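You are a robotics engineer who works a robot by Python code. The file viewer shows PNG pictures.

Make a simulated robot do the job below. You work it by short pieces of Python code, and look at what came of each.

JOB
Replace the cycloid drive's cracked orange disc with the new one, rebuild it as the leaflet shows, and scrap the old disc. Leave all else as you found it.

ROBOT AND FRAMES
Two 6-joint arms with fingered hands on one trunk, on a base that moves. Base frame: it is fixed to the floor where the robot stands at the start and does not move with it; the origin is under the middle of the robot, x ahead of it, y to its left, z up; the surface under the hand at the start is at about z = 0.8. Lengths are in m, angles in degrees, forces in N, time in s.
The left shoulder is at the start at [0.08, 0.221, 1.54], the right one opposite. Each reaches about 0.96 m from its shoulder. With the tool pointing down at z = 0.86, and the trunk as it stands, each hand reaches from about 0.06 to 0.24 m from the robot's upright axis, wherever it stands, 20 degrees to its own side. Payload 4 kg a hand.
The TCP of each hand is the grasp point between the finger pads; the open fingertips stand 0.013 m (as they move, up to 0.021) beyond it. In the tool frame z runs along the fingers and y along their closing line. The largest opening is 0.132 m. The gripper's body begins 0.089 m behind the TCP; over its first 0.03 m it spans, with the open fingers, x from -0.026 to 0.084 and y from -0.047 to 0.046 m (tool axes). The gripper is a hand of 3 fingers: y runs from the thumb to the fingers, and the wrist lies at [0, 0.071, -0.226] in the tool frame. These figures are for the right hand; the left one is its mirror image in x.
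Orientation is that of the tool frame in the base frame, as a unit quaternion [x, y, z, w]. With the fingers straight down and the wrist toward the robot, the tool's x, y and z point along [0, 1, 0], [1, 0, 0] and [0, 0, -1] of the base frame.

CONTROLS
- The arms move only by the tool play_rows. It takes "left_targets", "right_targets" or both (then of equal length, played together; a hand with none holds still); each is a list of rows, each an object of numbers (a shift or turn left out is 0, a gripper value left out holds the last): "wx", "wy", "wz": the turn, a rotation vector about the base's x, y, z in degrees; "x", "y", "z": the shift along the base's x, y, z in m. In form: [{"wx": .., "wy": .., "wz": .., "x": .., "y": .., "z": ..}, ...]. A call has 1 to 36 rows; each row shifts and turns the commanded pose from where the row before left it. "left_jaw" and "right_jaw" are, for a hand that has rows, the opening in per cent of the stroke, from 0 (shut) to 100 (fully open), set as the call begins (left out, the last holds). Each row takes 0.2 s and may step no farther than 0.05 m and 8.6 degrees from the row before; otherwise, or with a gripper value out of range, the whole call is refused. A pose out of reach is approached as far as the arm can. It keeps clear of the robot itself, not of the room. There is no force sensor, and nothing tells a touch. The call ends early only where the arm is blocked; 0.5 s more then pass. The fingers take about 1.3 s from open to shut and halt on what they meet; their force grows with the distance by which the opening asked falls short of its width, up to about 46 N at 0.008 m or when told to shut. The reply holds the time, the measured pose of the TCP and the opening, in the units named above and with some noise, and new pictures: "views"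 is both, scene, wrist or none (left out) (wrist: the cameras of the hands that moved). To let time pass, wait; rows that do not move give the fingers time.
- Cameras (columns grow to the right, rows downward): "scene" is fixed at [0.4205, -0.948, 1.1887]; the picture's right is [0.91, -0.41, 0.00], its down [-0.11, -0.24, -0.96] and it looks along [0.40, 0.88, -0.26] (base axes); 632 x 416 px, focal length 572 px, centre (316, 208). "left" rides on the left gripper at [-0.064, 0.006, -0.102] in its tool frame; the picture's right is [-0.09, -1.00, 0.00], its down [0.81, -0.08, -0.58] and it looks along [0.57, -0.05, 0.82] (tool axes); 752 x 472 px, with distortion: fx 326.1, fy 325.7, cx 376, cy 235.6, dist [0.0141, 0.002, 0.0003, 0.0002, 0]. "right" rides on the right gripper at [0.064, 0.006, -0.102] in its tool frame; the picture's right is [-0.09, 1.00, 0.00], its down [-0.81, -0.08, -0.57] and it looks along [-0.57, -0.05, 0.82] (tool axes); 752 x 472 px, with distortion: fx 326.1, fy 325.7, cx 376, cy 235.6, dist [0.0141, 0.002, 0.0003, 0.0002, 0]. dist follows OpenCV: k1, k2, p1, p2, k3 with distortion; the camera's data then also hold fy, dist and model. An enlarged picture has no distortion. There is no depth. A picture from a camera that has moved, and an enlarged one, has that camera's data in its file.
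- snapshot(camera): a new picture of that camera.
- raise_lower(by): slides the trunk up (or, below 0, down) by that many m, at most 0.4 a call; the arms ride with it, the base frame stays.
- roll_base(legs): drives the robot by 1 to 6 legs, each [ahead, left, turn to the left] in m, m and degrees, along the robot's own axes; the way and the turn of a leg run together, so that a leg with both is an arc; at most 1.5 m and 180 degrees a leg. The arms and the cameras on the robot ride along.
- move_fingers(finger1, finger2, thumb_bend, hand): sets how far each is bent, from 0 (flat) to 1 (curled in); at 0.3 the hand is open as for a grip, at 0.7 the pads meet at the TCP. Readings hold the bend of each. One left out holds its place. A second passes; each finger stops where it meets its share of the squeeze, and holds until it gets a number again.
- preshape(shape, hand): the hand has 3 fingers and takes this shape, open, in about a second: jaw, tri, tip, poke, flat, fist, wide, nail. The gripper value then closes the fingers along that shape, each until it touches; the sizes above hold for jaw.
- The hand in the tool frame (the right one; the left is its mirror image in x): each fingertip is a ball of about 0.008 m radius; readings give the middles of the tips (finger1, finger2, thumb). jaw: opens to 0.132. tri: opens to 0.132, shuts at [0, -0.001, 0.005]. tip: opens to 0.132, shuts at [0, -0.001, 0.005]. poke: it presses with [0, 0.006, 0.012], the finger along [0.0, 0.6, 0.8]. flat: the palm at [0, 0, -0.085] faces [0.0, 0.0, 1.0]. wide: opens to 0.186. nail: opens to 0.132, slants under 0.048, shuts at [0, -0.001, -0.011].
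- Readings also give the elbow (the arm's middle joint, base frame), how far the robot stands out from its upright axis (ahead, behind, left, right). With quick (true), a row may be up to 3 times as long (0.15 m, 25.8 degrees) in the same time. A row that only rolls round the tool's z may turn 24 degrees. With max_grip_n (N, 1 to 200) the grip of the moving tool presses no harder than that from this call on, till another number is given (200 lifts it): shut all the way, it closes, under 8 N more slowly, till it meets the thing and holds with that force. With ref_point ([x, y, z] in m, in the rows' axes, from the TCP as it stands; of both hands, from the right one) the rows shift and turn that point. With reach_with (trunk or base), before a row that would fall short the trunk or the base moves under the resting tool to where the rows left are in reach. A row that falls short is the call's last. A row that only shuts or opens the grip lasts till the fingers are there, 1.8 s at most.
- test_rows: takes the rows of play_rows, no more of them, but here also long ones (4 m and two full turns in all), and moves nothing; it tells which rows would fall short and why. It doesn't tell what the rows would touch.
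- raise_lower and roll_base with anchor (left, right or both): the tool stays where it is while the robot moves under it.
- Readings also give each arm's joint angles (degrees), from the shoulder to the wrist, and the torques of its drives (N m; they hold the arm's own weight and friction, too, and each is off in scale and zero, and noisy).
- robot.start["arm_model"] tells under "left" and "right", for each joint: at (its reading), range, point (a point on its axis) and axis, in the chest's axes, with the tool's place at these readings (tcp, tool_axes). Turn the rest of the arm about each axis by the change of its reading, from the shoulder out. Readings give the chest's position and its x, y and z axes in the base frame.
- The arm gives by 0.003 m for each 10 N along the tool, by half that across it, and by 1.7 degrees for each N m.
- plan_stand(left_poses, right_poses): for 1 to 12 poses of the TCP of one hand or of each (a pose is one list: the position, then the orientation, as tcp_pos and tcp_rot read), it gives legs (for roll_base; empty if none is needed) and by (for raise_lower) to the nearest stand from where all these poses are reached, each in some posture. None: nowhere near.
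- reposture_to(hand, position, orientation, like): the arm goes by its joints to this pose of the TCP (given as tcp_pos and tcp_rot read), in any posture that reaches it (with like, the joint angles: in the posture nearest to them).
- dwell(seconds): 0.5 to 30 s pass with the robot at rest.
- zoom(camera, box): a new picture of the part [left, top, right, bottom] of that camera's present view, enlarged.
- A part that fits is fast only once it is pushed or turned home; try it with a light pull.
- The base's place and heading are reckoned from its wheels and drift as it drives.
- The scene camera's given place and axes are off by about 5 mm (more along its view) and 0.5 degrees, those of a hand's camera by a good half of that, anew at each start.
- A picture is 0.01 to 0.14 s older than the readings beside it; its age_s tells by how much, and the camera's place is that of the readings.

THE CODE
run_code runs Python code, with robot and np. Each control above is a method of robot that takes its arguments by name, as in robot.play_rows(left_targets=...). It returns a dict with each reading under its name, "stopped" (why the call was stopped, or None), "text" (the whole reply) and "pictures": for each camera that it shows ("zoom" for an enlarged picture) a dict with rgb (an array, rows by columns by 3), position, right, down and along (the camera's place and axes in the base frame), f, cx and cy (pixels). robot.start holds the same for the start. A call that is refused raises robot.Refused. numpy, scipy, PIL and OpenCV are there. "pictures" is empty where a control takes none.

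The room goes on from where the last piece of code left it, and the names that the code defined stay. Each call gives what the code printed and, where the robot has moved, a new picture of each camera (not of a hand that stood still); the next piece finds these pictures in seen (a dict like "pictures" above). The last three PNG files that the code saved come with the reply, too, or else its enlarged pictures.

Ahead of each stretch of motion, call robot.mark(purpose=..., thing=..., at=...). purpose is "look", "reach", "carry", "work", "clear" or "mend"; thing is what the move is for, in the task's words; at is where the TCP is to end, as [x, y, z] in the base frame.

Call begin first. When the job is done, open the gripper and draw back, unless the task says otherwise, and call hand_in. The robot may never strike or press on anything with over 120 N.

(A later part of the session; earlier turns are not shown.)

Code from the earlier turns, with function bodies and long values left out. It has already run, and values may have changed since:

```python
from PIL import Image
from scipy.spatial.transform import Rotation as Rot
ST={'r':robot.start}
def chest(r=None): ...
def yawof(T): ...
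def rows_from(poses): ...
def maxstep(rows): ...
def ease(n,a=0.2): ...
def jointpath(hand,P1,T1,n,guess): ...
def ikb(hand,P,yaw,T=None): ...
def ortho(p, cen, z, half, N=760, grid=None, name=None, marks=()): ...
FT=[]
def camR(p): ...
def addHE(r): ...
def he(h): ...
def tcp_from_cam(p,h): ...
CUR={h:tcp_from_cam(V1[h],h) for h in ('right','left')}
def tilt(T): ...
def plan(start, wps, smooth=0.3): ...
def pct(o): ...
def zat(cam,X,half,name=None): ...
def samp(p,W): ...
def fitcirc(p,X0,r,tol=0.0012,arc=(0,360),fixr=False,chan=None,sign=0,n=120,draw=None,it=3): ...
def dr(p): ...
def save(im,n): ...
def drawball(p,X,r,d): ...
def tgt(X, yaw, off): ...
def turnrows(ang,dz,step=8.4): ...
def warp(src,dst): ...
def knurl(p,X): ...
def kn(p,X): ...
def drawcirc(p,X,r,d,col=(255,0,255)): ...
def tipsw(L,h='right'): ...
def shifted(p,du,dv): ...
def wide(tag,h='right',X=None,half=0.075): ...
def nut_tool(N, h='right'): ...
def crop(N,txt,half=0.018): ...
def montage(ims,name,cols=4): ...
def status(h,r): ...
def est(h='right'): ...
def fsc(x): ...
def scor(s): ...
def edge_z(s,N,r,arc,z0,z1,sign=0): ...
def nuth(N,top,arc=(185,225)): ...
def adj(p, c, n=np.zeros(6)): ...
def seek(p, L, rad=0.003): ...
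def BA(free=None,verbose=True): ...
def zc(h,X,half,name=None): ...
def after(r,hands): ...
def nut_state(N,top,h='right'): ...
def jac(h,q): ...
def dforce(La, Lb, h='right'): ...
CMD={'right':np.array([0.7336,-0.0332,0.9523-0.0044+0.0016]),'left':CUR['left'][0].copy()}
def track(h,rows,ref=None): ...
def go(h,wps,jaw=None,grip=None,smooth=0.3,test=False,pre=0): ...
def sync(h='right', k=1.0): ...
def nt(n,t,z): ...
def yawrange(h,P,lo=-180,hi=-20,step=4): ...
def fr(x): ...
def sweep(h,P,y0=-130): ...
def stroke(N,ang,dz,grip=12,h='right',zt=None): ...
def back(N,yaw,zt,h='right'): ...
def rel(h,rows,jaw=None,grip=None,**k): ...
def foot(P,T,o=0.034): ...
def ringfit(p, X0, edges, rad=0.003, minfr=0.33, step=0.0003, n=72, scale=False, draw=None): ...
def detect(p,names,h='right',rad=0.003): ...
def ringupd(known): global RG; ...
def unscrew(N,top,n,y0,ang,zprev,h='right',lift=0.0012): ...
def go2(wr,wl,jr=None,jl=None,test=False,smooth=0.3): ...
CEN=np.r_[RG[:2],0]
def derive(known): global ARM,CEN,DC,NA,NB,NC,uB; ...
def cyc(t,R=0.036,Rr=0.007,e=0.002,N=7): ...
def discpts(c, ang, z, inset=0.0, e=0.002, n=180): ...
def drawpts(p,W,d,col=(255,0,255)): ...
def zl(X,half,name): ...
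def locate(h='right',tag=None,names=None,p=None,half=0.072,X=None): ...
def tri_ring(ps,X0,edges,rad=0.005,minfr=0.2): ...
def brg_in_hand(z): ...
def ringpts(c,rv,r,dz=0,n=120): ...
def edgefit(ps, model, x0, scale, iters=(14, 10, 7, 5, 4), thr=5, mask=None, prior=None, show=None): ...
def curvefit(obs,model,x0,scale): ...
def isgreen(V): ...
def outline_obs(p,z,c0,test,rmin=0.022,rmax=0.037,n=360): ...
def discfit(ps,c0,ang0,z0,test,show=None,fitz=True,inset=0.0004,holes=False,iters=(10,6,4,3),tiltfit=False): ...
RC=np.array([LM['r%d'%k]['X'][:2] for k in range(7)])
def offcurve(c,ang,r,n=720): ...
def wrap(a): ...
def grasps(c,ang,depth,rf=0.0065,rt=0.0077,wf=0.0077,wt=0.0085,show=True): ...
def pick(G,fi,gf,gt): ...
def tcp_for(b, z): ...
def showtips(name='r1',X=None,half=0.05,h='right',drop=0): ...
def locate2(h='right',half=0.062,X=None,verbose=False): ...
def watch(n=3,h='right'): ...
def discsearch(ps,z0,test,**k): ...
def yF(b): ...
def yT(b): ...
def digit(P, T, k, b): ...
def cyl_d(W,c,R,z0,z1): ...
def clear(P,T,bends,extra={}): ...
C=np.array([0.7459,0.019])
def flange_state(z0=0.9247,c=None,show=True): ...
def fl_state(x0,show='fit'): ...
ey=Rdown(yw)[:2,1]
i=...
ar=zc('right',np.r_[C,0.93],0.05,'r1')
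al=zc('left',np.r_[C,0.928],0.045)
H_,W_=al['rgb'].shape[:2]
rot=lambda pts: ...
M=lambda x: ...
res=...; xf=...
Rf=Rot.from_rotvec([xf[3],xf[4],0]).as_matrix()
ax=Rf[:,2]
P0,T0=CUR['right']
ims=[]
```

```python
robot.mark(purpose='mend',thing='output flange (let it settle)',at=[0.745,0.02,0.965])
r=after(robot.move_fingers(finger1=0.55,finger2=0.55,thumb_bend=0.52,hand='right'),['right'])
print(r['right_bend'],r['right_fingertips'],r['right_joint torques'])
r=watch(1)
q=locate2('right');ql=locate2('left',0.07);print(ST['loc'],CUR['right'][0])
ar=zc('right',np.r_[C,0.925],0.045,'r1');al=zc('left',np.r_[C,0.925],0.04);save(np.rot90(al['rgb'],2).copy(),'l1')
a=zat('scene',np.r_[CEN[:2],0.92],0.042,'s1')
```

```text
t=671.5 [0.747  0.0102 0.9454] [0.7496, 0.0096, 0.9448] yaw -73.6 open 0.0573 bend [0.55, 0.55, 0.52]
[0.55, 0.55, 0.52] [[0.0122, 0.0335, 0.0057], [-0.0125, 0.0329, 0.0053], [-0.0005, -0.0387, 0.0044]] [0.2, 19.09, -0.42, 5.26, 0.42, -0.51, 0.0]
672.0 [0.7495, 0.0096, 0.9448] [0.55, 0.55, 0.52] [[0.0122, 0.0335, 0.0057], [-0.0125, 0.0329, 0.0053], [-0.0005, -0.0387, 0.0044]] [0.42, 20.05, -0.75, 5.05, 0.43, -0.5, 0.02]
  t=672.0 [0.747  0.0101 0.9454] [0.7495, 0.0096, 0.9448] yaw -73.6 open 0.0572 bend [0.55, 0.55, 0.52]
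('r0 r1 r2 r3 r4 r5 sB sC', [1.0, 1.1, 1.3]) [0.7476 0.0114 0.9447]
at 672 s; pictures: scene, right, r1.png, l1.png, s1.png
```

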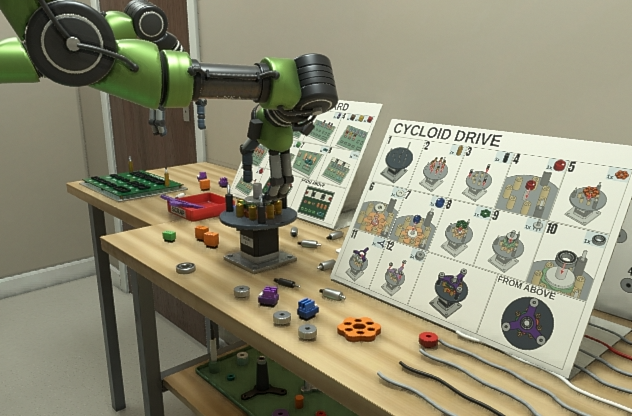

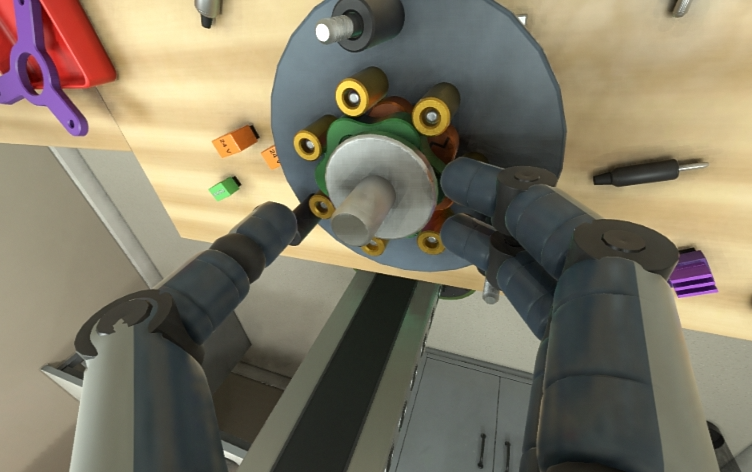

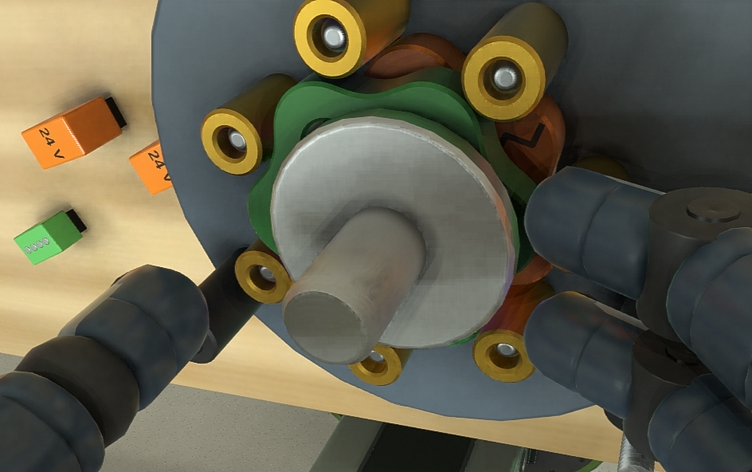

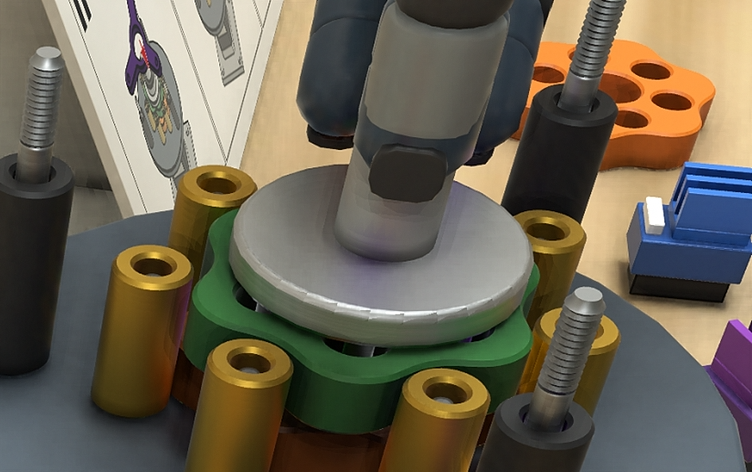

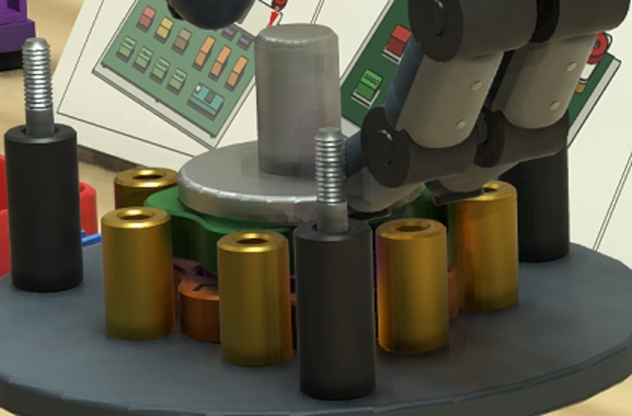

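```python
import time
for cam in ['scene','left','right']:
    p=robot.snapshot(camera=cam)['pictures'][cam]
    Image.fromarray(p['rgb']).save('v_'+cam+'.png')
a=zat('scene',[0.7458,0.0187,0.92],0.07)
b=zat('left',[0.7458,0.0187,0.92],0.06)
c=zat('right',[0.7458,0.0187,0.92],0.055)
Image.fromarray(a['rgb']).save('a.png');Image.fromarray(b['rgb']).save('b.png');Image.fromarray(c['rgb']).save('c.png')
print(CUR['right'][0],CMD['right'])
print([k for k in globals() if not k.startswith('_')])
```

```text
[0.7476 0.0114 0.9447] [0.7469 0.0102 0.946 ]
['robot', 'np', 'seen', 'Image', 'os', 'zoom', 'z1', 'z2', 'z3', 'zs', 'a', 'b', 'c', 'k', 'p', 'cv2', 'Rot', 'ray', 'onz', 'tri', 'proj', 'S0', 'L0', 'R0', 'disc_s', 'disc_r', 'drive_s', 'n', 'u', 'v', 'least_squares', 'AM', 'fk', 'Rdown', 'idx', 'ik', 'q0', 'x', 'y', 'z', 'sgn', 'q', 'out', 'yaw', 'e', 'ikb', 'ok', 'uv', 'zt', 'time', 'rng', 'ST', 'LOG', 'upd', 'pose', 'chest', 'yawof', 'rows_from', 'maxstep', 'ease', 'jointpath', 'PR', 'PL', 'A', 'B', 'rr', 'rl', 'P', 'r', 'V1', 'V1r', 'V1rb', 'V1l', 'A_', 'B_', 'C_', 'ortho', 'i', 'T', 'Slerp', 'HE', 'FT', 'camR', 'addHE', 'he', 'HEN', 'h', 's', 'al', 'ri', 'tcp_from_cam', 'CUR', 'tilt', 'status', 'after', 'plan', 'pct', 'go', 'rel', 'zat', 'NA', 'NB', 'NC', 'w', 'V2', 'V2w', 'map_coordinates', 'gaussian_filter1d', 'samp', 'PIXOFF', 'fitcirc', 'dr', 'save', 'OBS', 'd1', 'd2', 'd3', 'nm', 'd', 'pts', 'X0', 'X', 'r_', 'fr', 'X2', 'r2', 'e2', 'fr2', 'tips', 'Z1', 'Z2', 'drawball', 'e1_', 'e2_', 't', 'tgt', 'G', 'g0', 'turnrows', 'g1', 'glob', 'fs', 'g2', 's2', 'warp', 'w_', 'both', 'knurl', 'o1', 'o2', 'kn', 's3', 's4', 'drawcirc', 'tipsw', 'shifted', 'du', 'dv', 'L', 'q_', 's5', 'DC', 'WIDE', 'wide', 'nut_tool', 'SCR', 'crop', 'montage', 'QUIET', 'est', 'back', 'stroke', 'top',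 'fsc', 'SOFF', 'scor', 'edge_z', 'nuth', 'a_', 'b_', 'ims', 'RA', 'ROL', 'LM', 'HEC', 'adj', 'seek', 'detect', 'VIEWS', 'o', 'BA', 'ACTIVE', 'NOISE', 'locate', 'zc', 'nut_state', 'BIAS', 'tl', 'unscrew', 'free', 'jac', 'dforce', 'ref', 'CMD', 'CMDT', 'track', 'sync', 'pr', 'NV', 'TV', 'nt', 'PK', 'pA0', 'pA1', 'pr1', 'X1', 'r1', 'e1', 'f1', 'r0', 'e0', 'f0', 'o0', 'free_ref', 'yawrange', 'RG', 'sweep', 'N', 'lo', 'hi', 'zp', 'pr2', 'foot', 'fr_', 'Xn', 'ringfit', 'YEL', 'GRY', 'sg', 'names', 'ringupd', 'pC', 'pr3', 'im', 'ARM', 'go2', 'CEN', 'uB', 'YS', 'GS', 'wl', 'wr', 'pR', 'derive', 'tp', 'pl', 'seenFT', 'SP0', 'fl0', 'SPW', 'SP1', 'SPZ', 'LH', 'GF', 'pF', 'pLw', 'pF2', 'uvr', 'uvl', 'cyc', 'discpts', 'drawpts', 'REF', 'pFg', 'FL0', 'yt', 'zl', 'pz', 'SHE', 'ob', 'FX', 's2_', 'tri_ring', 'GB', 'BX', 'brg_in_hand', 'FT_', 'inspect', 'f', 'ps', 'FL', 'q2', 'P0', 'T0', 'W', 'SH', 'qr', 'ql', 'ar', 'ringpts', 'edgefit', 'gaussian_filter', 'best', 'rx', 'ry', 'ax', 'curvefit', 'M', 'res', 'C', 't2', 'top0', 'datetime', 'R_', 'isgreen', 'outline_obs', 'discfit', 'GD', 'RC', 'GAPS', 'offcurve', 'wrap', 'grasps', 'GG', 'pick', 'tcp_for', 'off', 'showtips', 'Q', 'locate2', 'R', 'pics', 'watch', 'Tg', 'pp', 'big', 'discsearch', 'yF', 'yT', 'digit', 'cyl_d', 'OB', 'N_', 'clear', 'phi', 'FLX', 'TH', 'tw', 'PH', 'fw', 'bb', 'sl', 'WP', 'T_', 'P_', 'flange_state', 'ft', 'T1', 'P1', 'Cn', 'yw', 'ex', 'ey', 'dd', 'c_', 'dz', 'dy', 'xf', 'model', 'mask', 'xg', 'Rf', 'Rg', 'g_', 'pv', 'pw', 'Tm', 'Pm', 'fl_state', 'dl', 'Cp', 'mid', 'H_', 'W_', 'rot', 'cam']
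at 672 s; pictures: a.png, b.png, c.png
```

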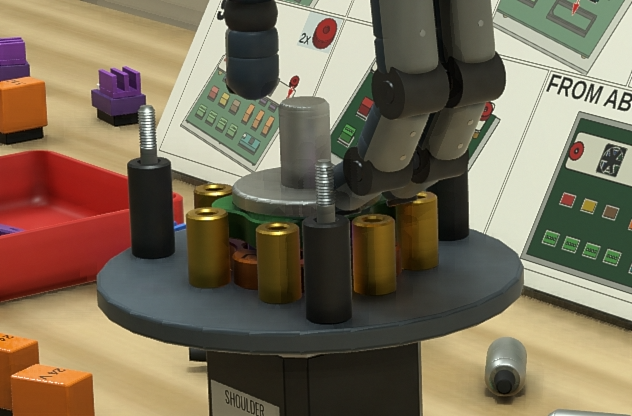

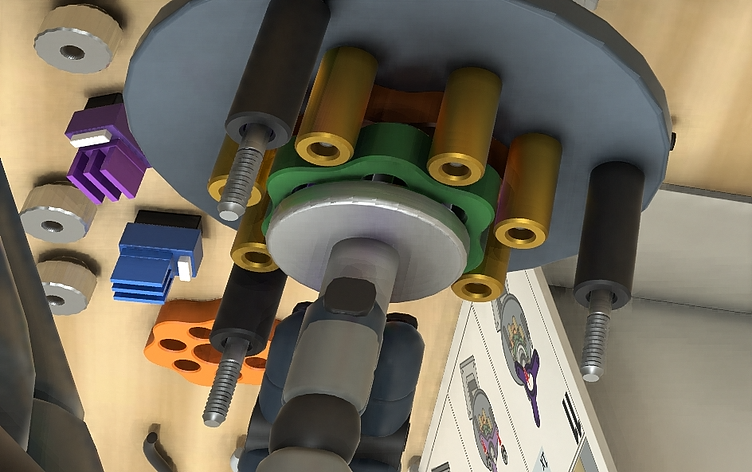

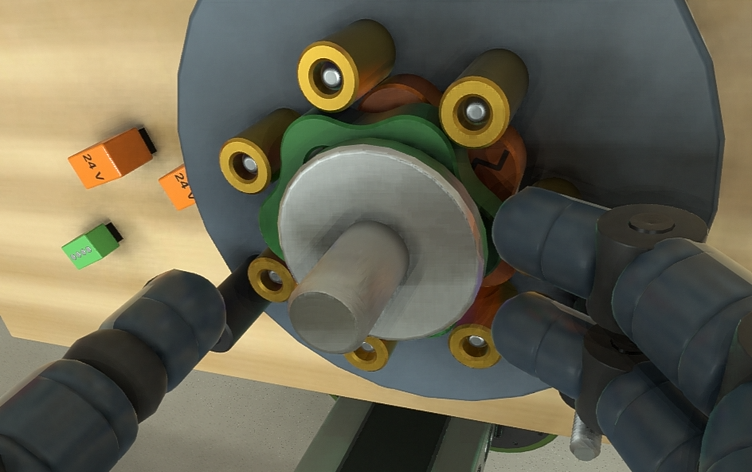

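```python
pR=locate2('right');print(ST['loc'],CUR['right'][0])
pL=locate2('left');print(ST['loc'],CUR['left'][0])
```

```text
('r0 r1 r2 r3 r4 r5 p0 p1', [0.9, 1.1, 1.5]) [0.7476 0.0114 0.9448]
('r0 r1 r2 r3 r4 r5 sB sC', [0.9, 1.1, 1.1]) [0.6804 0.3442 1.0193]
at 672 s; pictures: 1753_zoom.png, 1755_zoom.png
```

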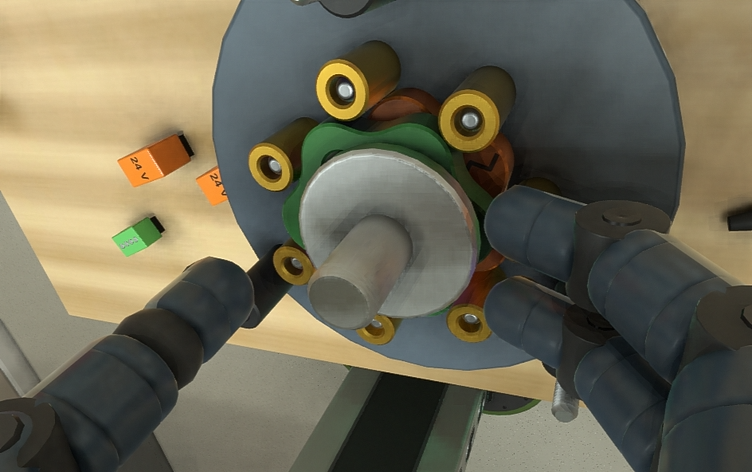

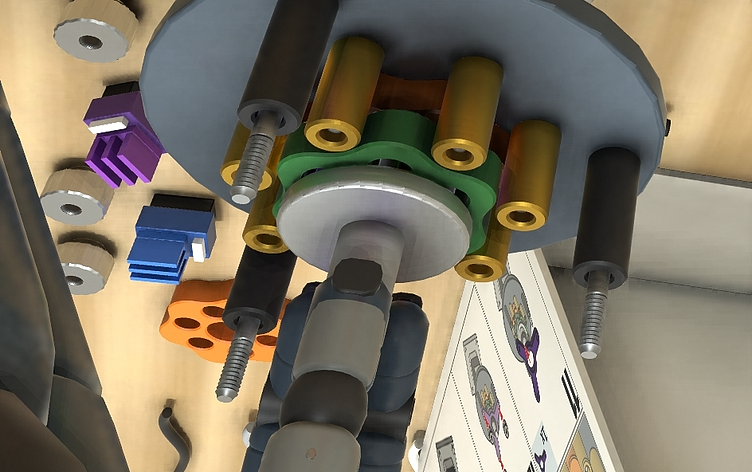

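```python
a=zc('right',[0.7458,0.0187,0.917],0.04);b=zc('left',[0.7458,0.0187,0.917],0.04)
xg=discsearch([a,b],0.9174,isgreen)
xg,n_,N_=discfit([a,b],xg[:2],np.degrees(xg[3]),0.9174,isgreen,show='g')
print(xg,np.degrees(xg[3]),n_,N_, 'ecc',np.degrees(np.arctan2(*(xg[:2]-CEN[:2])[::-1])),np.linalg.norm(xg[:2]-CEN[:2]))
```

```text
[ 0.745   0.0205  0.9175  0.295  -0.0002] 16.9 154 245
[0.7446 0.0208 0.9174 0.2782 0.0001] 15.9 154 255
[ 0.745   0.0205  0.9175  0.2947 -0.0002] 16.9 147 244
[ 0.7451  0.0206  0.9175  0.2947 -0.0002] 16.886991325698045 148 248 ecc 113.56964743208142 0.0019778765767684615
at 672 s; pictures: g.png
```

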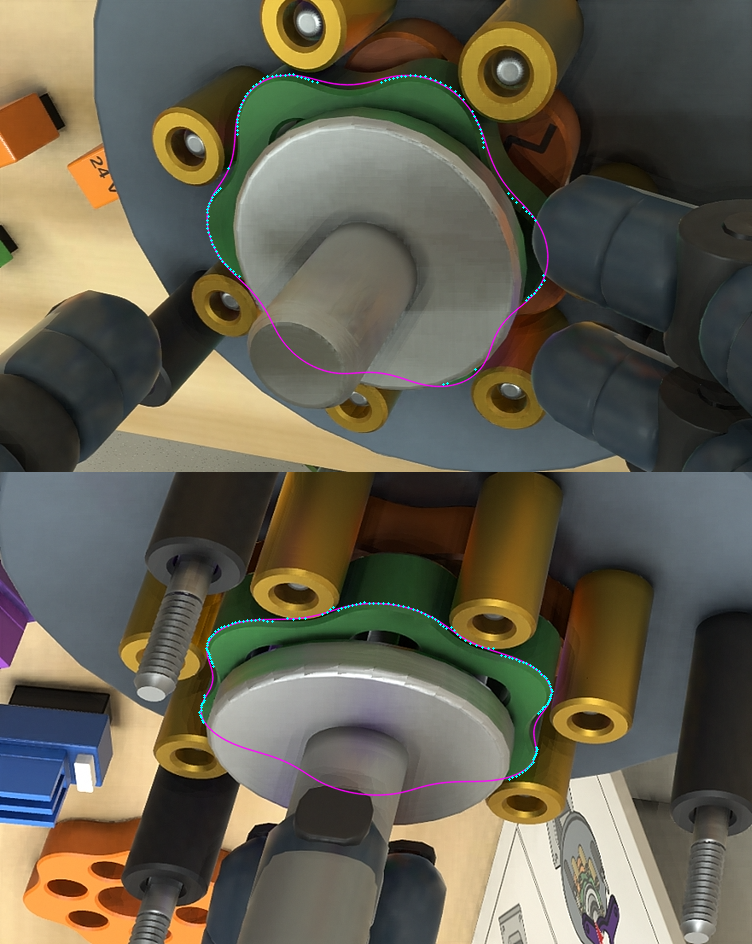

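```python
def grip3(c,vang,yaw,rf=0.0078,rt=0.0083):
    # distances (along the closing line, from the disc centre) at which the fingers / thumb touch
    u=np.array([np.cos(np.radians(yaw)),np.sin(np.radians(yaw))]);w=np.array([-u[1],u[0]])
    Q=discpts([0,0],vang,0,n=1440)[:,:2];a=Q@u;l=Q@w;out=[]
    for x0,sg,r in ((0.012,1,rf),(-0.012,1,rf),(0,-1,rt)):
        m=np.abs(l-x0)<r;out.append((sg*a[m]+np.sqrt(r*r-(l[m]-x0)**2)).max())
    return np.array(out),u,w
d,u_,w_=grip3(xg[:2],np.degrees(xg[3]),-73.3);print(d,'opening',d[:2].mean()+d[2]-0.0175)
js=[f for f in FT if f[0]=='right' and f[1]=='jaw' and 0.04<f[2]<0.075]
for f in js[-8:]: print(f)
print(RC, CEN)
print(ST['r']['right_fingertips'],CUR['right'][0]+np.array(ST['r']['right_fingertips'])@CUR['right'][1].T)
```

```text
[0.0347 0.0346 0.0393] opening 0.056493160337046835
('right', 'jaw', 0.045, [0.57, 0.57, 0.56], [[0.0116, 0.0295, 0.0053], [-0.0119, 0.0299, 0.0045], [0.0009, -0.0321, 0.0039]])
('right', 'jaw', 0.0436, [0.57, 0.57, 0.57], [[0.0111, 0.0299, 0.0061], [-0.0117, 0.0305, 0.0051], [0.0001, -0.0315, 0.0041]])
('right', 'jaw', 0.0414, [0.58, 0.58, 0.57], [[0.0118, 0.0285, 0.0051], [-0.0117, 0.0275, 0.0049], [-0.0003, -0.0293, 0.0045]])
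[[ 0.7793  0.0053]
 [ 0.7772  0.0365]
 [ 0.7515  0.0544]
 [ 0.7215  0.0454]
 [ 0.7099  0.0163]
 [ 0.7253 -0.0109]
 [ 0.7562 -0.0158]] [0.7458 0.0187 0.    ]
[[0.0122, 0.0335, 0.0057], [-0.0125, 0.0329, 0.0053], [-0.0005, -0.0387, 0.0044]] [[ 0.7676 -0.0133  0.9276]
 [ 0.7438 -0.0199  0.9283]
 [ 0.7364  0.0475  0.9543]]
at 672 s; pictures: none, as the robot has not moved
```

```python
YG=-73.3
PG=np.r_[xg[:2]-0.0013*u_,0.9165]
robot.mark(purpose='reach',thing='green disc with the output flange on it',at=PG.tolist())
off=np.array([0.001,0.0008,-0.001])
r=go('right',[(np.r_[PG[:2],0.948]-off,YG,0.04)])
r=robot.preshape(shape='jaw',hand='right');after(r,['right'])
print(r['right_fingertips'],r['right_joint torques'])
pR=locate2('right');print(ST['loc'],CUR['right'][0],CMD['right'],yawof(CUR['right'][1]),CUR['right'][1][:,2])
```

```text
t=673.5 [0.7447 0.0197 0.9486] [0.7449, 0.0197, 0.9496] yaw -73.5 open 0.0571 bend [0.55, 0.55, 0.52]
  t=674.4 [0.7444 0.0198 0.9484] [0.7446, 0.0197, 0.9493] yaw -73.5 open 0.1322 bend [0.3, 0.3, 0.3]
[[0.0119, 0.0732, 0.0061], [-0.0124, 0.0739, 0.0052], [-0.0001, -0.0749, 0.0039]] [0.37, 18.8, -0.65, 5.19, 0.18, -0.29, 0.0]
('r0 r1 r2 r3 r4 r5 r6 sA p0 p1 p2 p3 p4 p5 p6', [1.3, 1.4, 1.6]) [0.7443 0.0208 0.9483] [0.7437 0.021  0.949 ] -73.57363454788451 [-0.0043  0.002  -1.    ]
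at 674 s; pictures: scene, right, 1764_zoom.png
```

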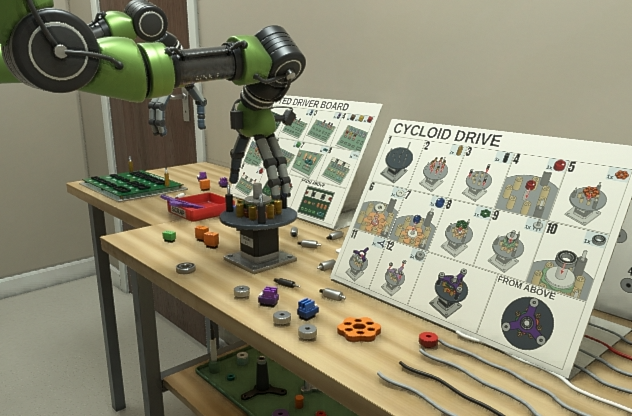

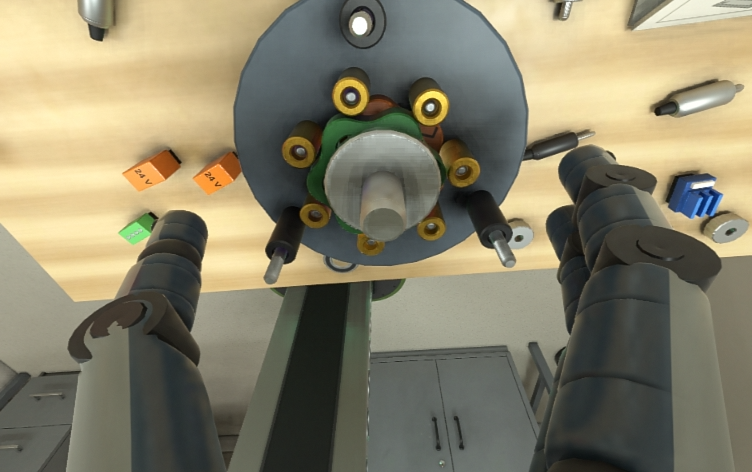

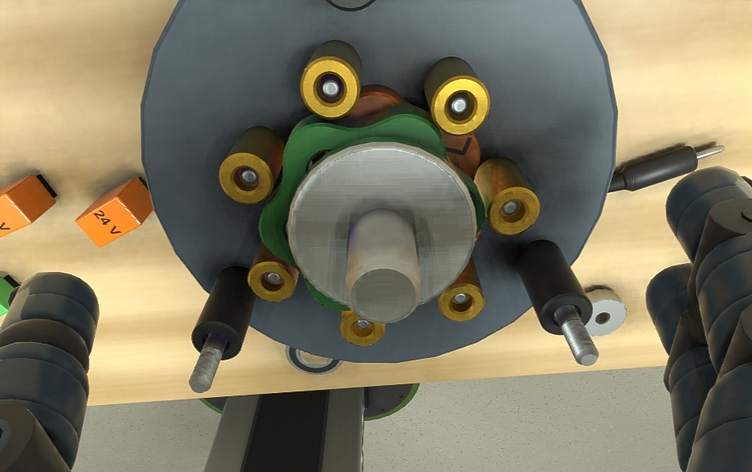

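```python
off=np.array([0.0006,-0.0002,-0.0007])
r=go('right',[(np.r_[PG[:2],0.9335]-off,YG+0.2,0.025)],jaw=0.061,grip=12,pre=2)
pR=locate2('right');print(ST['loc'],CUR['right'][0],CMD['right'],yawof(CUR['right'][1]),CUR['right'][1][:,2])
print(r['right_fingertips'],r['right_joint torques'])
W,a=showtips('r1',half=0.05)
print(W,[( (w[:2]-RC[6])@u_,(w[:2]-RC[6])@w_) for w in W])
zl([0.7458,0.0187,0.92],0.05,'l1');zat('scene',[0.7458,0.0187,0.92],0.05,'s1');
```

```text
t=677.4 [0.7461 0.0217 0.9343] [0.7471, 0.0206, 0.935] yaw -73.0 open 0.0603 bend [0.52, 0.52, 0.52]
('r0 r1 r2 r3 r5 p0 p1 p2 p3', [1.5, 1.9, 2.3]) [0.745 0.022 0.934] [0.7441 0.022  0.9342] -72.96900112736215 [-0.0052  0.0019 -1.    ]
[[0.0119, 0.0378, 0.0046], [-0.0119, 0.0381, 0.0049], [-0.0004, -0.0391, 0.0041]] [1.11, 19.36, -0.71, 5.07, 0.24, -0.19, -0.07]
[[ 0.7674 -0.0106  0.9293]
 [ 0.7447 -0.0179  0.9291]
 [ 0.7331  0.0593  0.9301]] [(np.float64(-0.0017455544560139268), np.float64(0.012215337878177246)), (np.float64(-0.0013087219594999251), np.float64(-0.011583625241212744)), (np.float64(-0.07857091825590537), np.float64(-0.0005263750283432391))]
at 677 s; pictures: scene, right, r1.png, l1.png, s1.png
```

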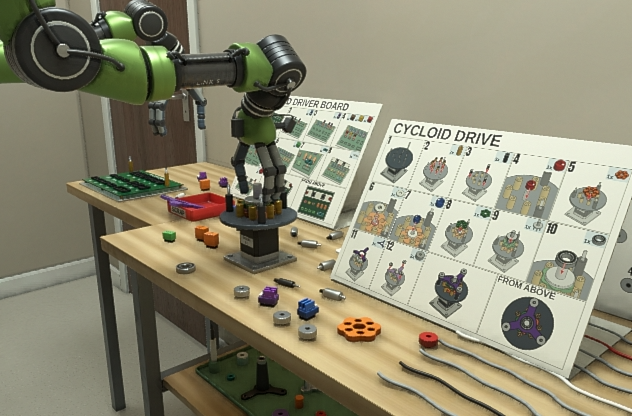

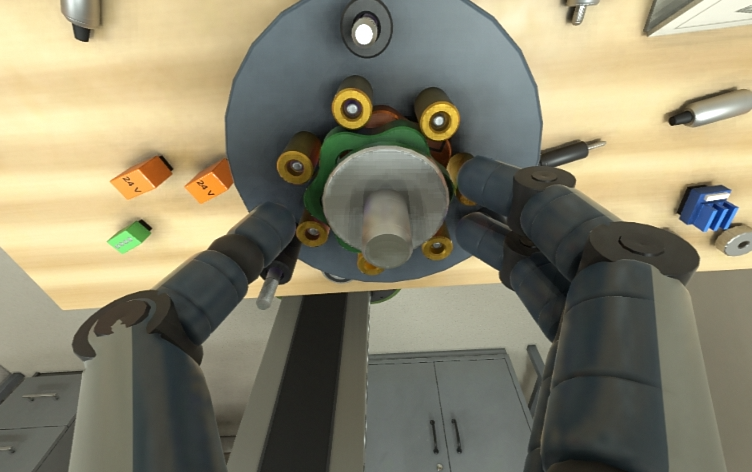

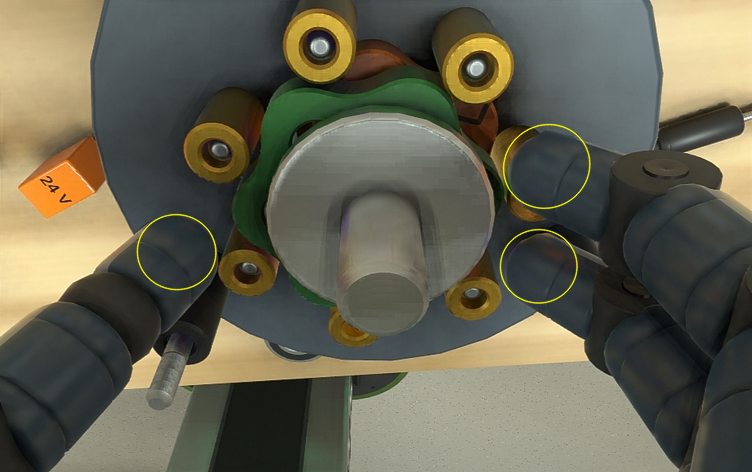

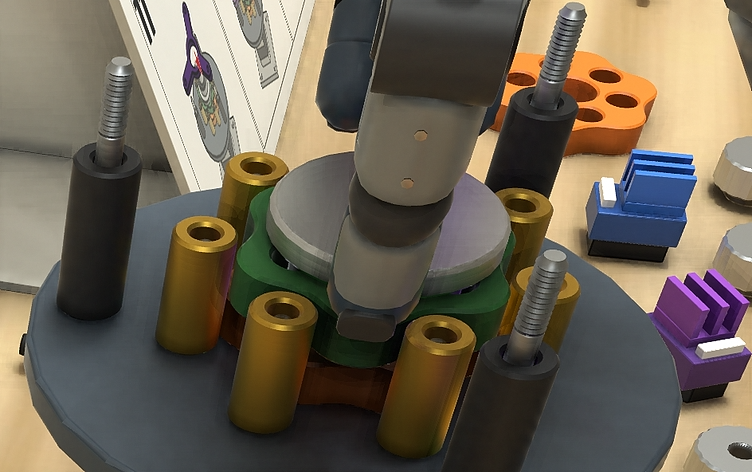

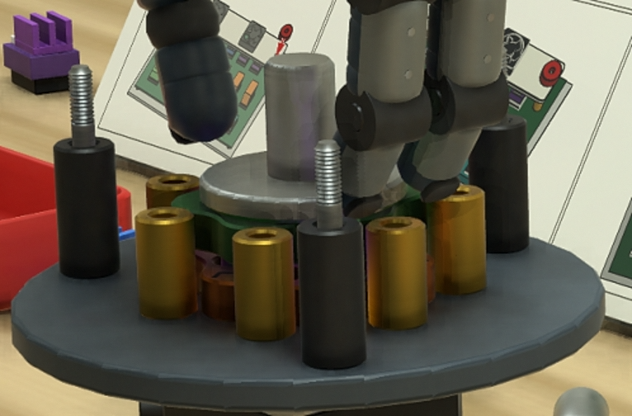

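```python
d=-0.0003*w_
r=go('right',[(CMD['right']+np.r_[d,-0.0175],None,0.015)])
pR=locate2('right');print(ST['loc'],CUR['right'][0],CMD['right'],yawof(CUR['right'][1]),CUR['right'][1][:,2])
print(r['right_fingertips'],r['right_joint torques'])
W,a=showtips('r1',half=0.05)
print(W,[np.round([(w[:2]-RC[6])@u_,(w[:2]-RC[6])@w_],4) for w in W])
zl([0.7458,0.0187,0.92],0.05,'l1');zat('scene',[0.7458,0.0187,0.92],0.05,'s1');
```

```text
t=679.5 [0.7461 0.0222 0.9244] [0.7466, 0.0214, 0.9242] yaw -73.3 open 0.0606 bend [0.52, 0.52, 0.52]
('r0 r1 r2 r3 r5 p0 p1 p2', [1.3, 1.4, 1.9]) [0.7456 0.0222 0.924 ] [0.7438 0.0219 0.9167] -73.2740977153142 [ 0.0033 -0.0155 -0.9999]
[[0.0119, 0.0378, 0.0046], [-0.0119, 0.0381, 0.0049], [-0.0004, -0.0391, 0.0041]] [-0.78, 10.32, -0.93, 2.01, -0.15, 1.02, -0.74]
[[ 0.7679 -0.0106  0.92  ]
 [ 0.7452 -0.0178  0.9197]
 [ 0.734   0.0595  0.9193]] [array([-0.0016,  0.0127]), array([-0.0013, -0.0111]), array([-0.0785,  0.0004])]
at 680 s; pictures: scene, right, r1.png, l1.png, s1.png
```

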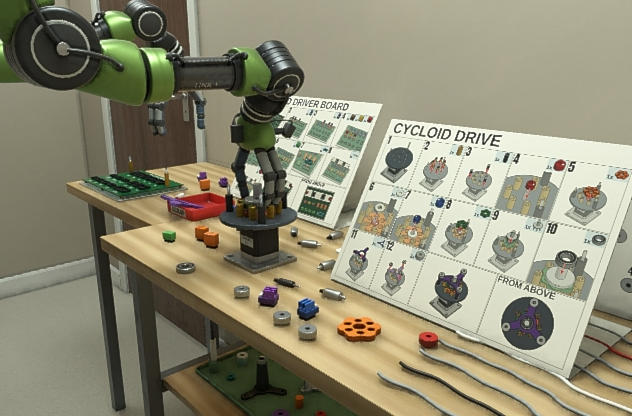

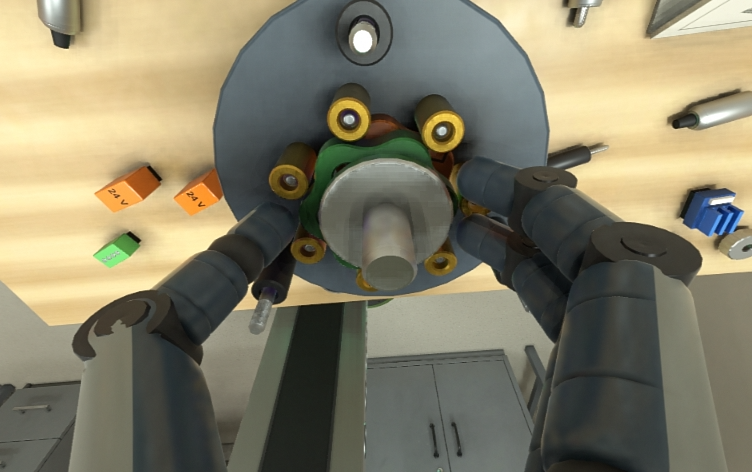

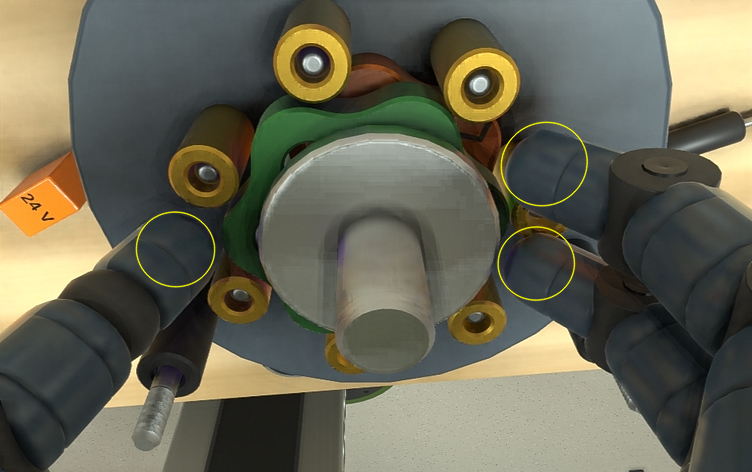

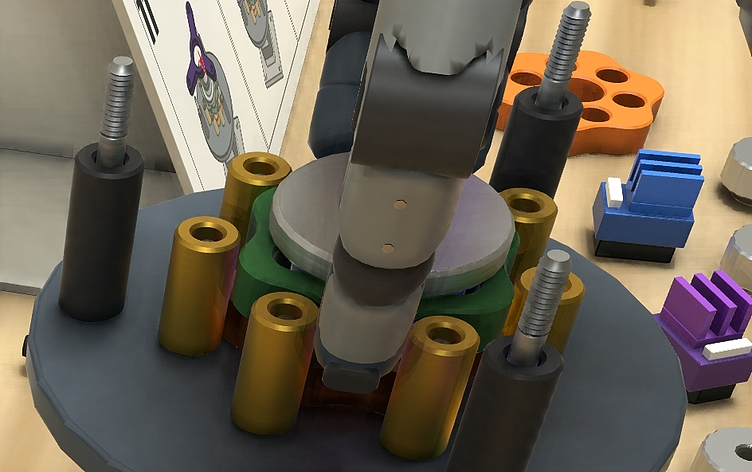

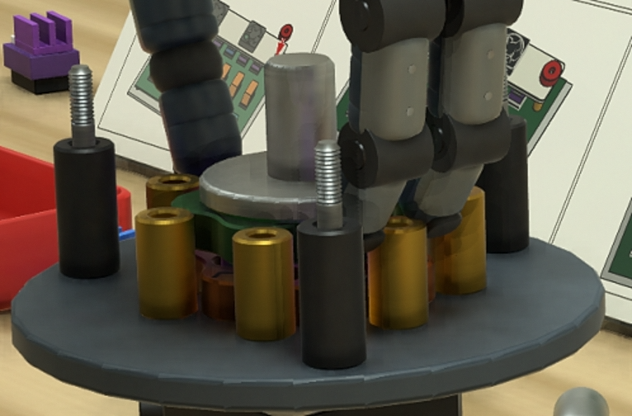

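```python
from scipy.optimize import linprog
RF,RT=0.0074,0.0084
def contacts(c,vang,yaw,s):
    u=np.array([np.cos(np.radians(yaw)),np.sin(np.radians(yaw))]);w=np.array([-u[1],u[0]])
    key=round(vang,2)
    if key not in _QC: _QC[key]=discpts([0,0],vang,0,n=1440)[:,:2]
    Q=_QC[key];a=Q@u;l=Q@w;out=[]
    for x0,sg,r in ((s+0.012,1,RF),(s-0.012,1,RF),(s,-1,RT)):
        m=np.where(np.abs(l-x0)<r)[0]
        if not len(m): return None
        v=sg*a[m]+np.sqrt(r*r-(l[m]-x0)**2);j=m[np.argmax(v)]
        ctr=np.array([x0,sg*v.max()]);pt=np.array([l[j],a[j]]);out.append((ctr,pt,(pt-ctr)/r))
    return out,u,w
_QC={}
def minmu(C,F=12.,Wt=1.4):
    # friction needed with equal finger shares
    pts=np.array([c[1] for c in C]);N=np.array([c[2] for c in C])
    fz=np.linalg.solve(np.array([[1,1,1],pts[:,0],pts[:,1]]),[Wt,0,0])
    fy=np.array([-F/2,-F/2,F]);best=(9,None)
    A=np.array([[1,1,1],-pts[:,1]]);b=np.array([0,-(pts[:,0]*fy).sum()])
    f0=np.linalg.lstsq(A,b,rcond=None)[0];nul=np.linalg.svd(A)[2][-1]
    t=np.linspace(-15,15,301)[:,None];fx=f0+t*nul
    fn=fx*N[:,0]+fy*N[:,1];ft=np.hypot(fx*N[:,1]-fy*N[:,0],fz)
    mu=np.where(fn>0.2,ft/np.maximum(fn,0.2),9).max(1);j=mu.argmin()
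    return mu[j],fz,fn[j]
def rollclear(C,c,u,w,zt,out=0.0):
    res=[]
    half=(C[0][0][1]+C[1][0][1])/4-C[2][0][1]/2   # tip half span
    mid=(C[0][0][1]+C[1][0][1])/4+C[2][0][1]/2
    for k,(ctr,_,_) in enumerate(C):
        y=abs(ctr[1]-mid)
        if k<2: b=0.6-(y-0.001-0.0236)/0.168;sl=np.radians(22+(b-0.52)*135);r=0.0073
        else: b=0.6-(y+0.001-0.0256)/0.168;sl=np.radians(7+(b-0.55)*160);r=0.0085
        sg=1 if k<2 else -1
        h=np.linspace(0,0.9187-zt+0.001,8);ys=ctr[1]+sg*(h*np.tan(sl))
        ys=np.r_[ys,ys+sg*out]
        Pw=np.array(c[:2])+ctr[0]*w+ys[:,None]*u
        res.append((np.linalg.norm(Pw[:,None]-RC[None],axis=2).min()-0.007-r))
    return np.array(res)
def search3(c,vang,zt,yaws=np.arange(-160,-30,1.),Wt=1.4,minc=-0.0008):
    R_=[]
    for yaw in yaws:
        for s in np.arange(-0.024,0.0241,0.0005):
            o=contacts(c,vang,yaw,s)
            if o is None: continue
            C,u,w=o;cl=rollclear(C,c,u,w,zt)
            if cl.min()<minc: continue
            mu,fz,fn=minmu(C,Wt=Wt)
            if mu<1.2: R_.append((yaw,s,mu,cl,fz,fn,C))
    return R_
def show3(R_,n=12,key=lambda a:a[2]):
    for yaw,s,mu,cl,fz,fn,C in sorted(R_,key=key)[:n]:
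        print('yaw %.0f s %.1f mu %.2f'%(yaw,s*1e3,mu),'clear',np.round(cl*1e3,1),'fz',np.round(fz,1),'fn',np.round(fn,1),'y',[round(c[0][1]*1e3,1) for c in C],'nrm',[round(np.degrees(np.arctan2(c[2][0],abs(c[2][1])))) for c in C])
t0=time.time()
R3=search3(xg[:2],np.degrees(xg[3]),0.9115)
print(len(R3),time.time()-t0);show3(R3);print();show3(R3,key=lambda a:a[2]-a[3].min()*200)
```

```text
3 6.073741674423218
yaw -152 s 18.0 mu 0.35 clear [-0.8 -0.8  0.3] fz [-1.   1.3  1. ] fn [ 6.1  6.  11.4] y [np.float64(19.4), np.float64(37.4), np.float64(-33.9)] nrm [-38, 1, -15]
yaw -153 s 18.5 mu 0.40 clear [-0.7 -0.6 -0.7] fz [-1.   1.3  1. ] fn [ 6.   6.  11.2] y [np.float64(18.7), np.float64(37.2), np.float64(-33.9)] nrm [-39, 0, -18]
yaw -101 s 16.5 mu 0.49 clear [-0.7 -0.7  1.2] fz [-1.   1.5  0.9] fn [ 7.4  6.8 11.1] y [np.float64(19.5), np.float64(35.7), np.float64(-35.5)] nrm [-67, 12, -18]

yaw -152 s 18.0 mu 0.35 clear [-0.8 -0.8  0.3] fz [-1.   1.3  1. ] fn [ 6.1  6.  11.4] y [np.float64(19.4), np.float64(37.4), np.float64(-33.9)] nrm [-38, 1, -15]
yaw -153 s 18.5 mu 0.40 clear [-0.7 -0.6 -0.7] fz [-1.   1.3  1. ] fn [ 6.   6.  11.2] y [np.float64(18.7), np.float64(37.2), np.float64(-33.9)] nrm [-39, 0, -18]
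yaw -101 s 16.5 mu 0.49 clear [-0.7 -0.7  1.2] fz [-1.   1.5  0.9] fn [ 7.4  6.8 11.1] y [np.float64(19.5), np.float64(35.7), np.float64(-35.5)] nrm [-67, 12, -18]
at 680 s; pictures: none, as the robot has not moved
```

```python
robot.mark(purpose='mend',thing='output flange',at=[0.745,0.0215,0.9285])
r=go('right',[(CMD['right']+np.r_[0,0,0.0122],None,0.015)])
pR=locate2('right');print(ST['loc'],CUR['right'][0],CMD['right'],yawof(CUR['right'][1]),CUR['right'][1][:,2])
print(r['right_fingertips'],r['right_joint torques'])
W,a=showtips('r1',half=0.045)
print(W,[np.round([(w[:2]-RC[6])@u_,(w[:2]-RC[6])@w_],4) for w in W])
zl([0.7458,0.0187,0.92],0.04,'l1');zat('scene',[0.7458,0.0187,0.915],0.04,'s1');
```

```text
t=681.4 [0.7477 0.022  0.9285] [0.7465, 0.0212, 0.929] yaw -73.0 open 0.0607 bend [0.51, 0.51, 0.52]
('r0 r1 r3 r5 p0 p1 p2', [0.8, 1.3, 1.7]) [0.7455 0.0224 0.9286] [0.7438 0.0219 0.9289] -73.0221065406842 [-0.0064  0.0007 -1.    ]
[[0.0127, 0.0382, 0.0043], [-0.0117, 0.0385, 0.0053], [-0.0004, -0.0391, 0.0041]] [0.41, 19.63, -0.57, 5.44, 0.3, -0.11, -0.18]
[[ 0.7688 -0.0104  0.9241]
 [ 0.7455 -0.0178  0.9233]
 [ 0.7337  0.0597  0.9246]] [array([-0.0016,  0.0136]), array([-0.0012, -0.0108]), array([-0.0788,  0.0001])]
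at 682 s; pictures: scene, right, r1.png, l1.png, s1.png
```

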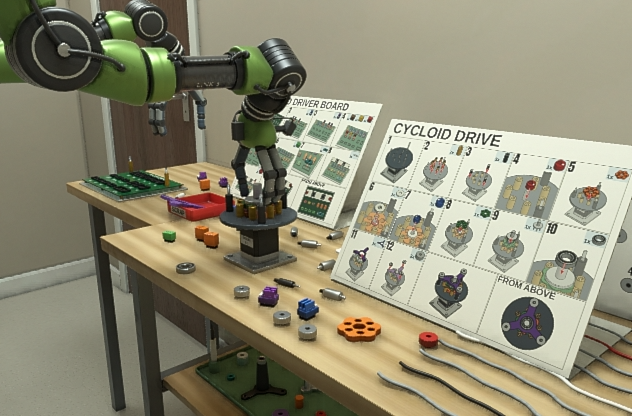

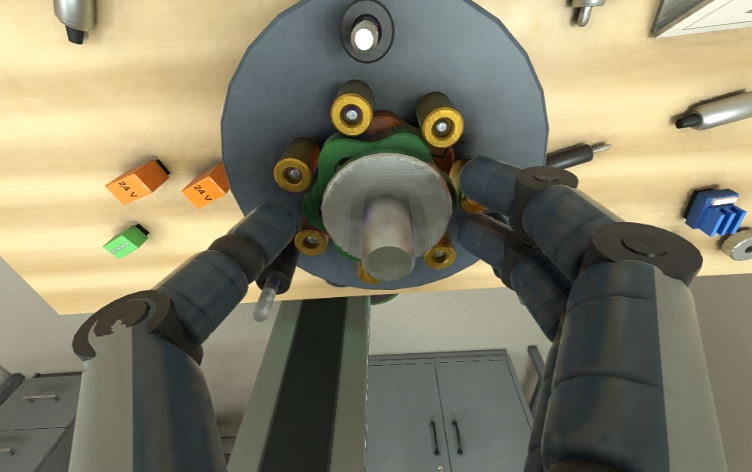

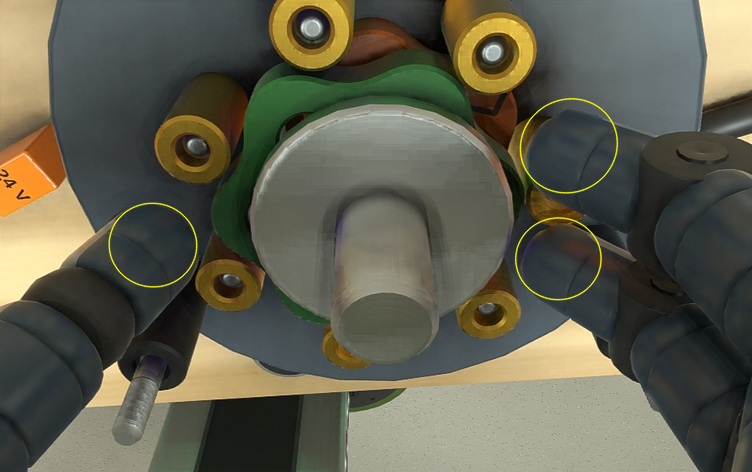

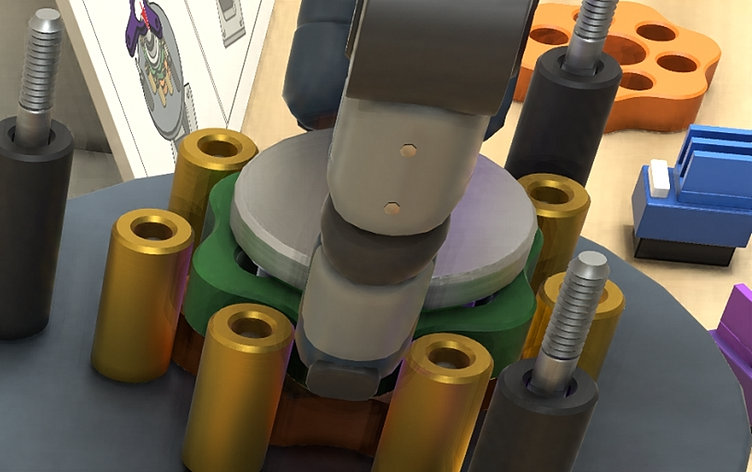

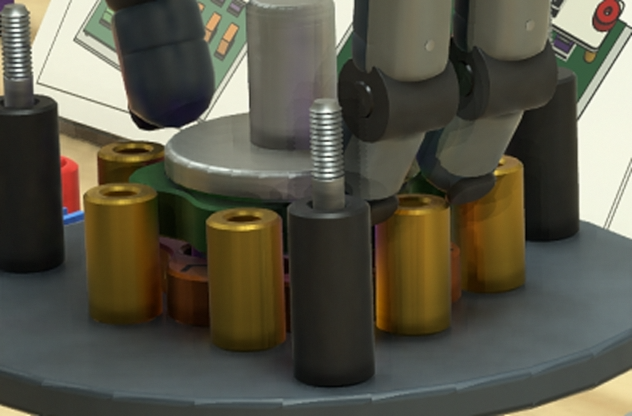

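```python
xf=fl_state(np.array([0.7458,0.0187,0.9247,0,0]))
P0,T0=CUR['right'];W=P0+np.array([[0.012,0.038,0.005],[-0.012,0.038,0.005],[0,-0.0392,0.004]])@T0.T
p=zat('scene',W[2]+[0,-0.01,0],0.02)
try: p=scor(p)
except Exception as e: print(e)
im=np.clip(p['rgb']*1.6,0,255).astype(np.uint8);drawball(p,W[2],0.008,im)
drawpts(p,ringpts(xf[:3],[0,0],0.0247,n=200),im);drawpts(p,discpts(xg[:2],np.degrees(xg[3]),0.9174,n=300),im)
drawpts(p,ringpts(np.r_[RC[3],0.9187],[0,0],0.0062,n=60),im)
save(im,'s1')
```

```text
flange (array([ 0.7465,  0.0178,  0.9258,  0.0034, -0.0214]), 177, 241) tilt 1.2 centre in tool [-0.0003  0.0048  0.0029] axis [-0.0275 -0.0052 -0.9996] TCP [0.7455 0.0225 0.9287]
   f1 [ 0.7688 -0.0103  0.9242] flange r,z 35.8 -1.9
   f2 [ 0.7455 -0.0177  0.9234] flange r,z 35.6 -2.3
   th [0.7336 0.0598 0.9247] flange r,z 43.9 -1.0
at 682 s; pictures: fit.png, s1.png
```

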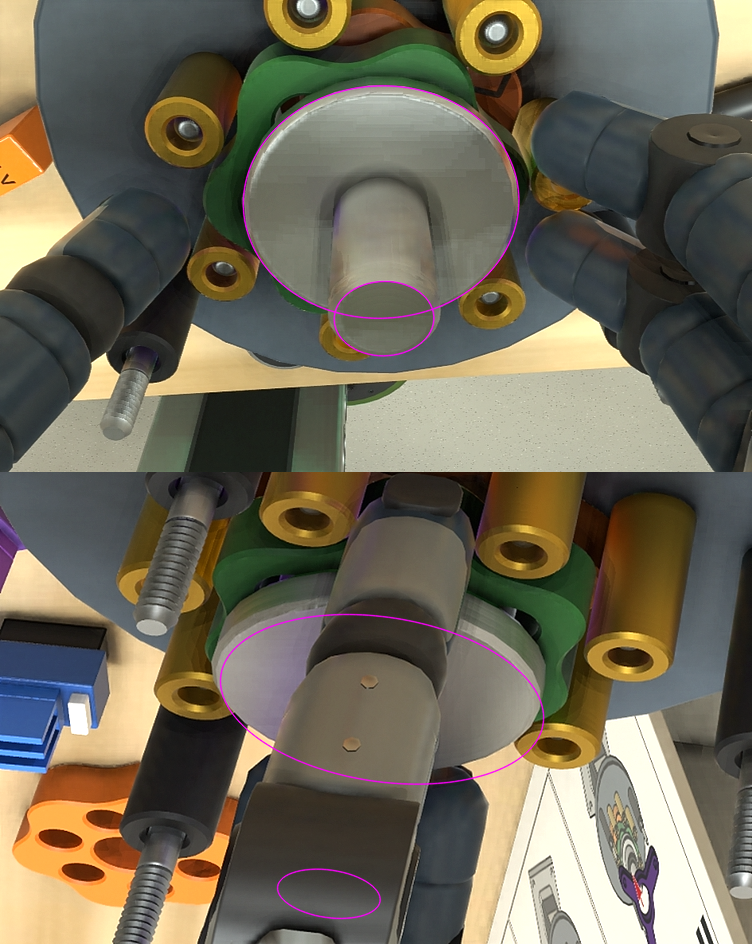

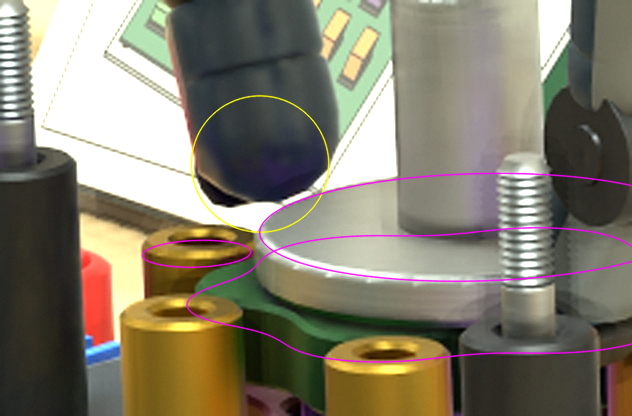

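```python
robot.mark(purpose='reach',thing='output flange',at=[0.7463,0.0186,0.9285])
d=0.0040*u_-0.0004*w_
r=go('right',[(CMD['right']+np.r_[d,-0.0002],None,0.01)])
r=rel('right',[{}]*3,jaw=0.036,grip=10)
pR=locate2('right');print(ST['loc'],CUR['right'][0],CMD['right'],yawof(CUR['right'][1]),CUR['right'][1][:,2])
print(r['right_fingertips'],r['right_joint torques'])
W,a=showtips('r1',half=0.04)
print(W,[np.round([(w[:2]-CEN[:2])@u_,(w[:2]-CEN[:2])@w_],4) for w in W])
zl([0.7458,0.0187,0.92],0.04,'l1');zat('scene',[0.7458,0.0187,0.92],0.035,'s1');
```

```text
t=682.7 [0.7463 0.0184 0.9292] [0.7468, 0.017, 0.9287] yaw -72.9 open 0.0609 bend [0.51, 0.51, 0.52]
  t=684.6 [0.7467 0.0187 0.9319] [0.7483, 0.0176, 0.9324] yaw -73.1 open 0.0335 bend [0.61, 0.6, 0.6]
('r0 r1 r2 p0 p1 p2', [0.8, 1.4, 1.7]) [0.7469 0.0183 0.9321] [0.7446 0.018  0.9287] -73.05608017936116 [-0.003   0.0029 -1.    ]
[[0.0128, 0.0233, 0.0051], [-0.0123, 0.0237, 0.0052], [-0.0001, -0.0234, 0.0035]] [0.17, 12.47, -0.59, 3.04, -0.38, -0.26, 0.06]
[[ 0.7659 -0.0002  0.9269]
 [ 0.742  -0.0079  0.9268]
 [ 0.74    0.0407  0.9287]] [array([0.0239, 0.0138]), array([ 0.0244, -0.0113]), array([-0.0227,  0.0007])]
at 689 s; pictures: scene, right, r1.png, l1.png, s1.png
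```

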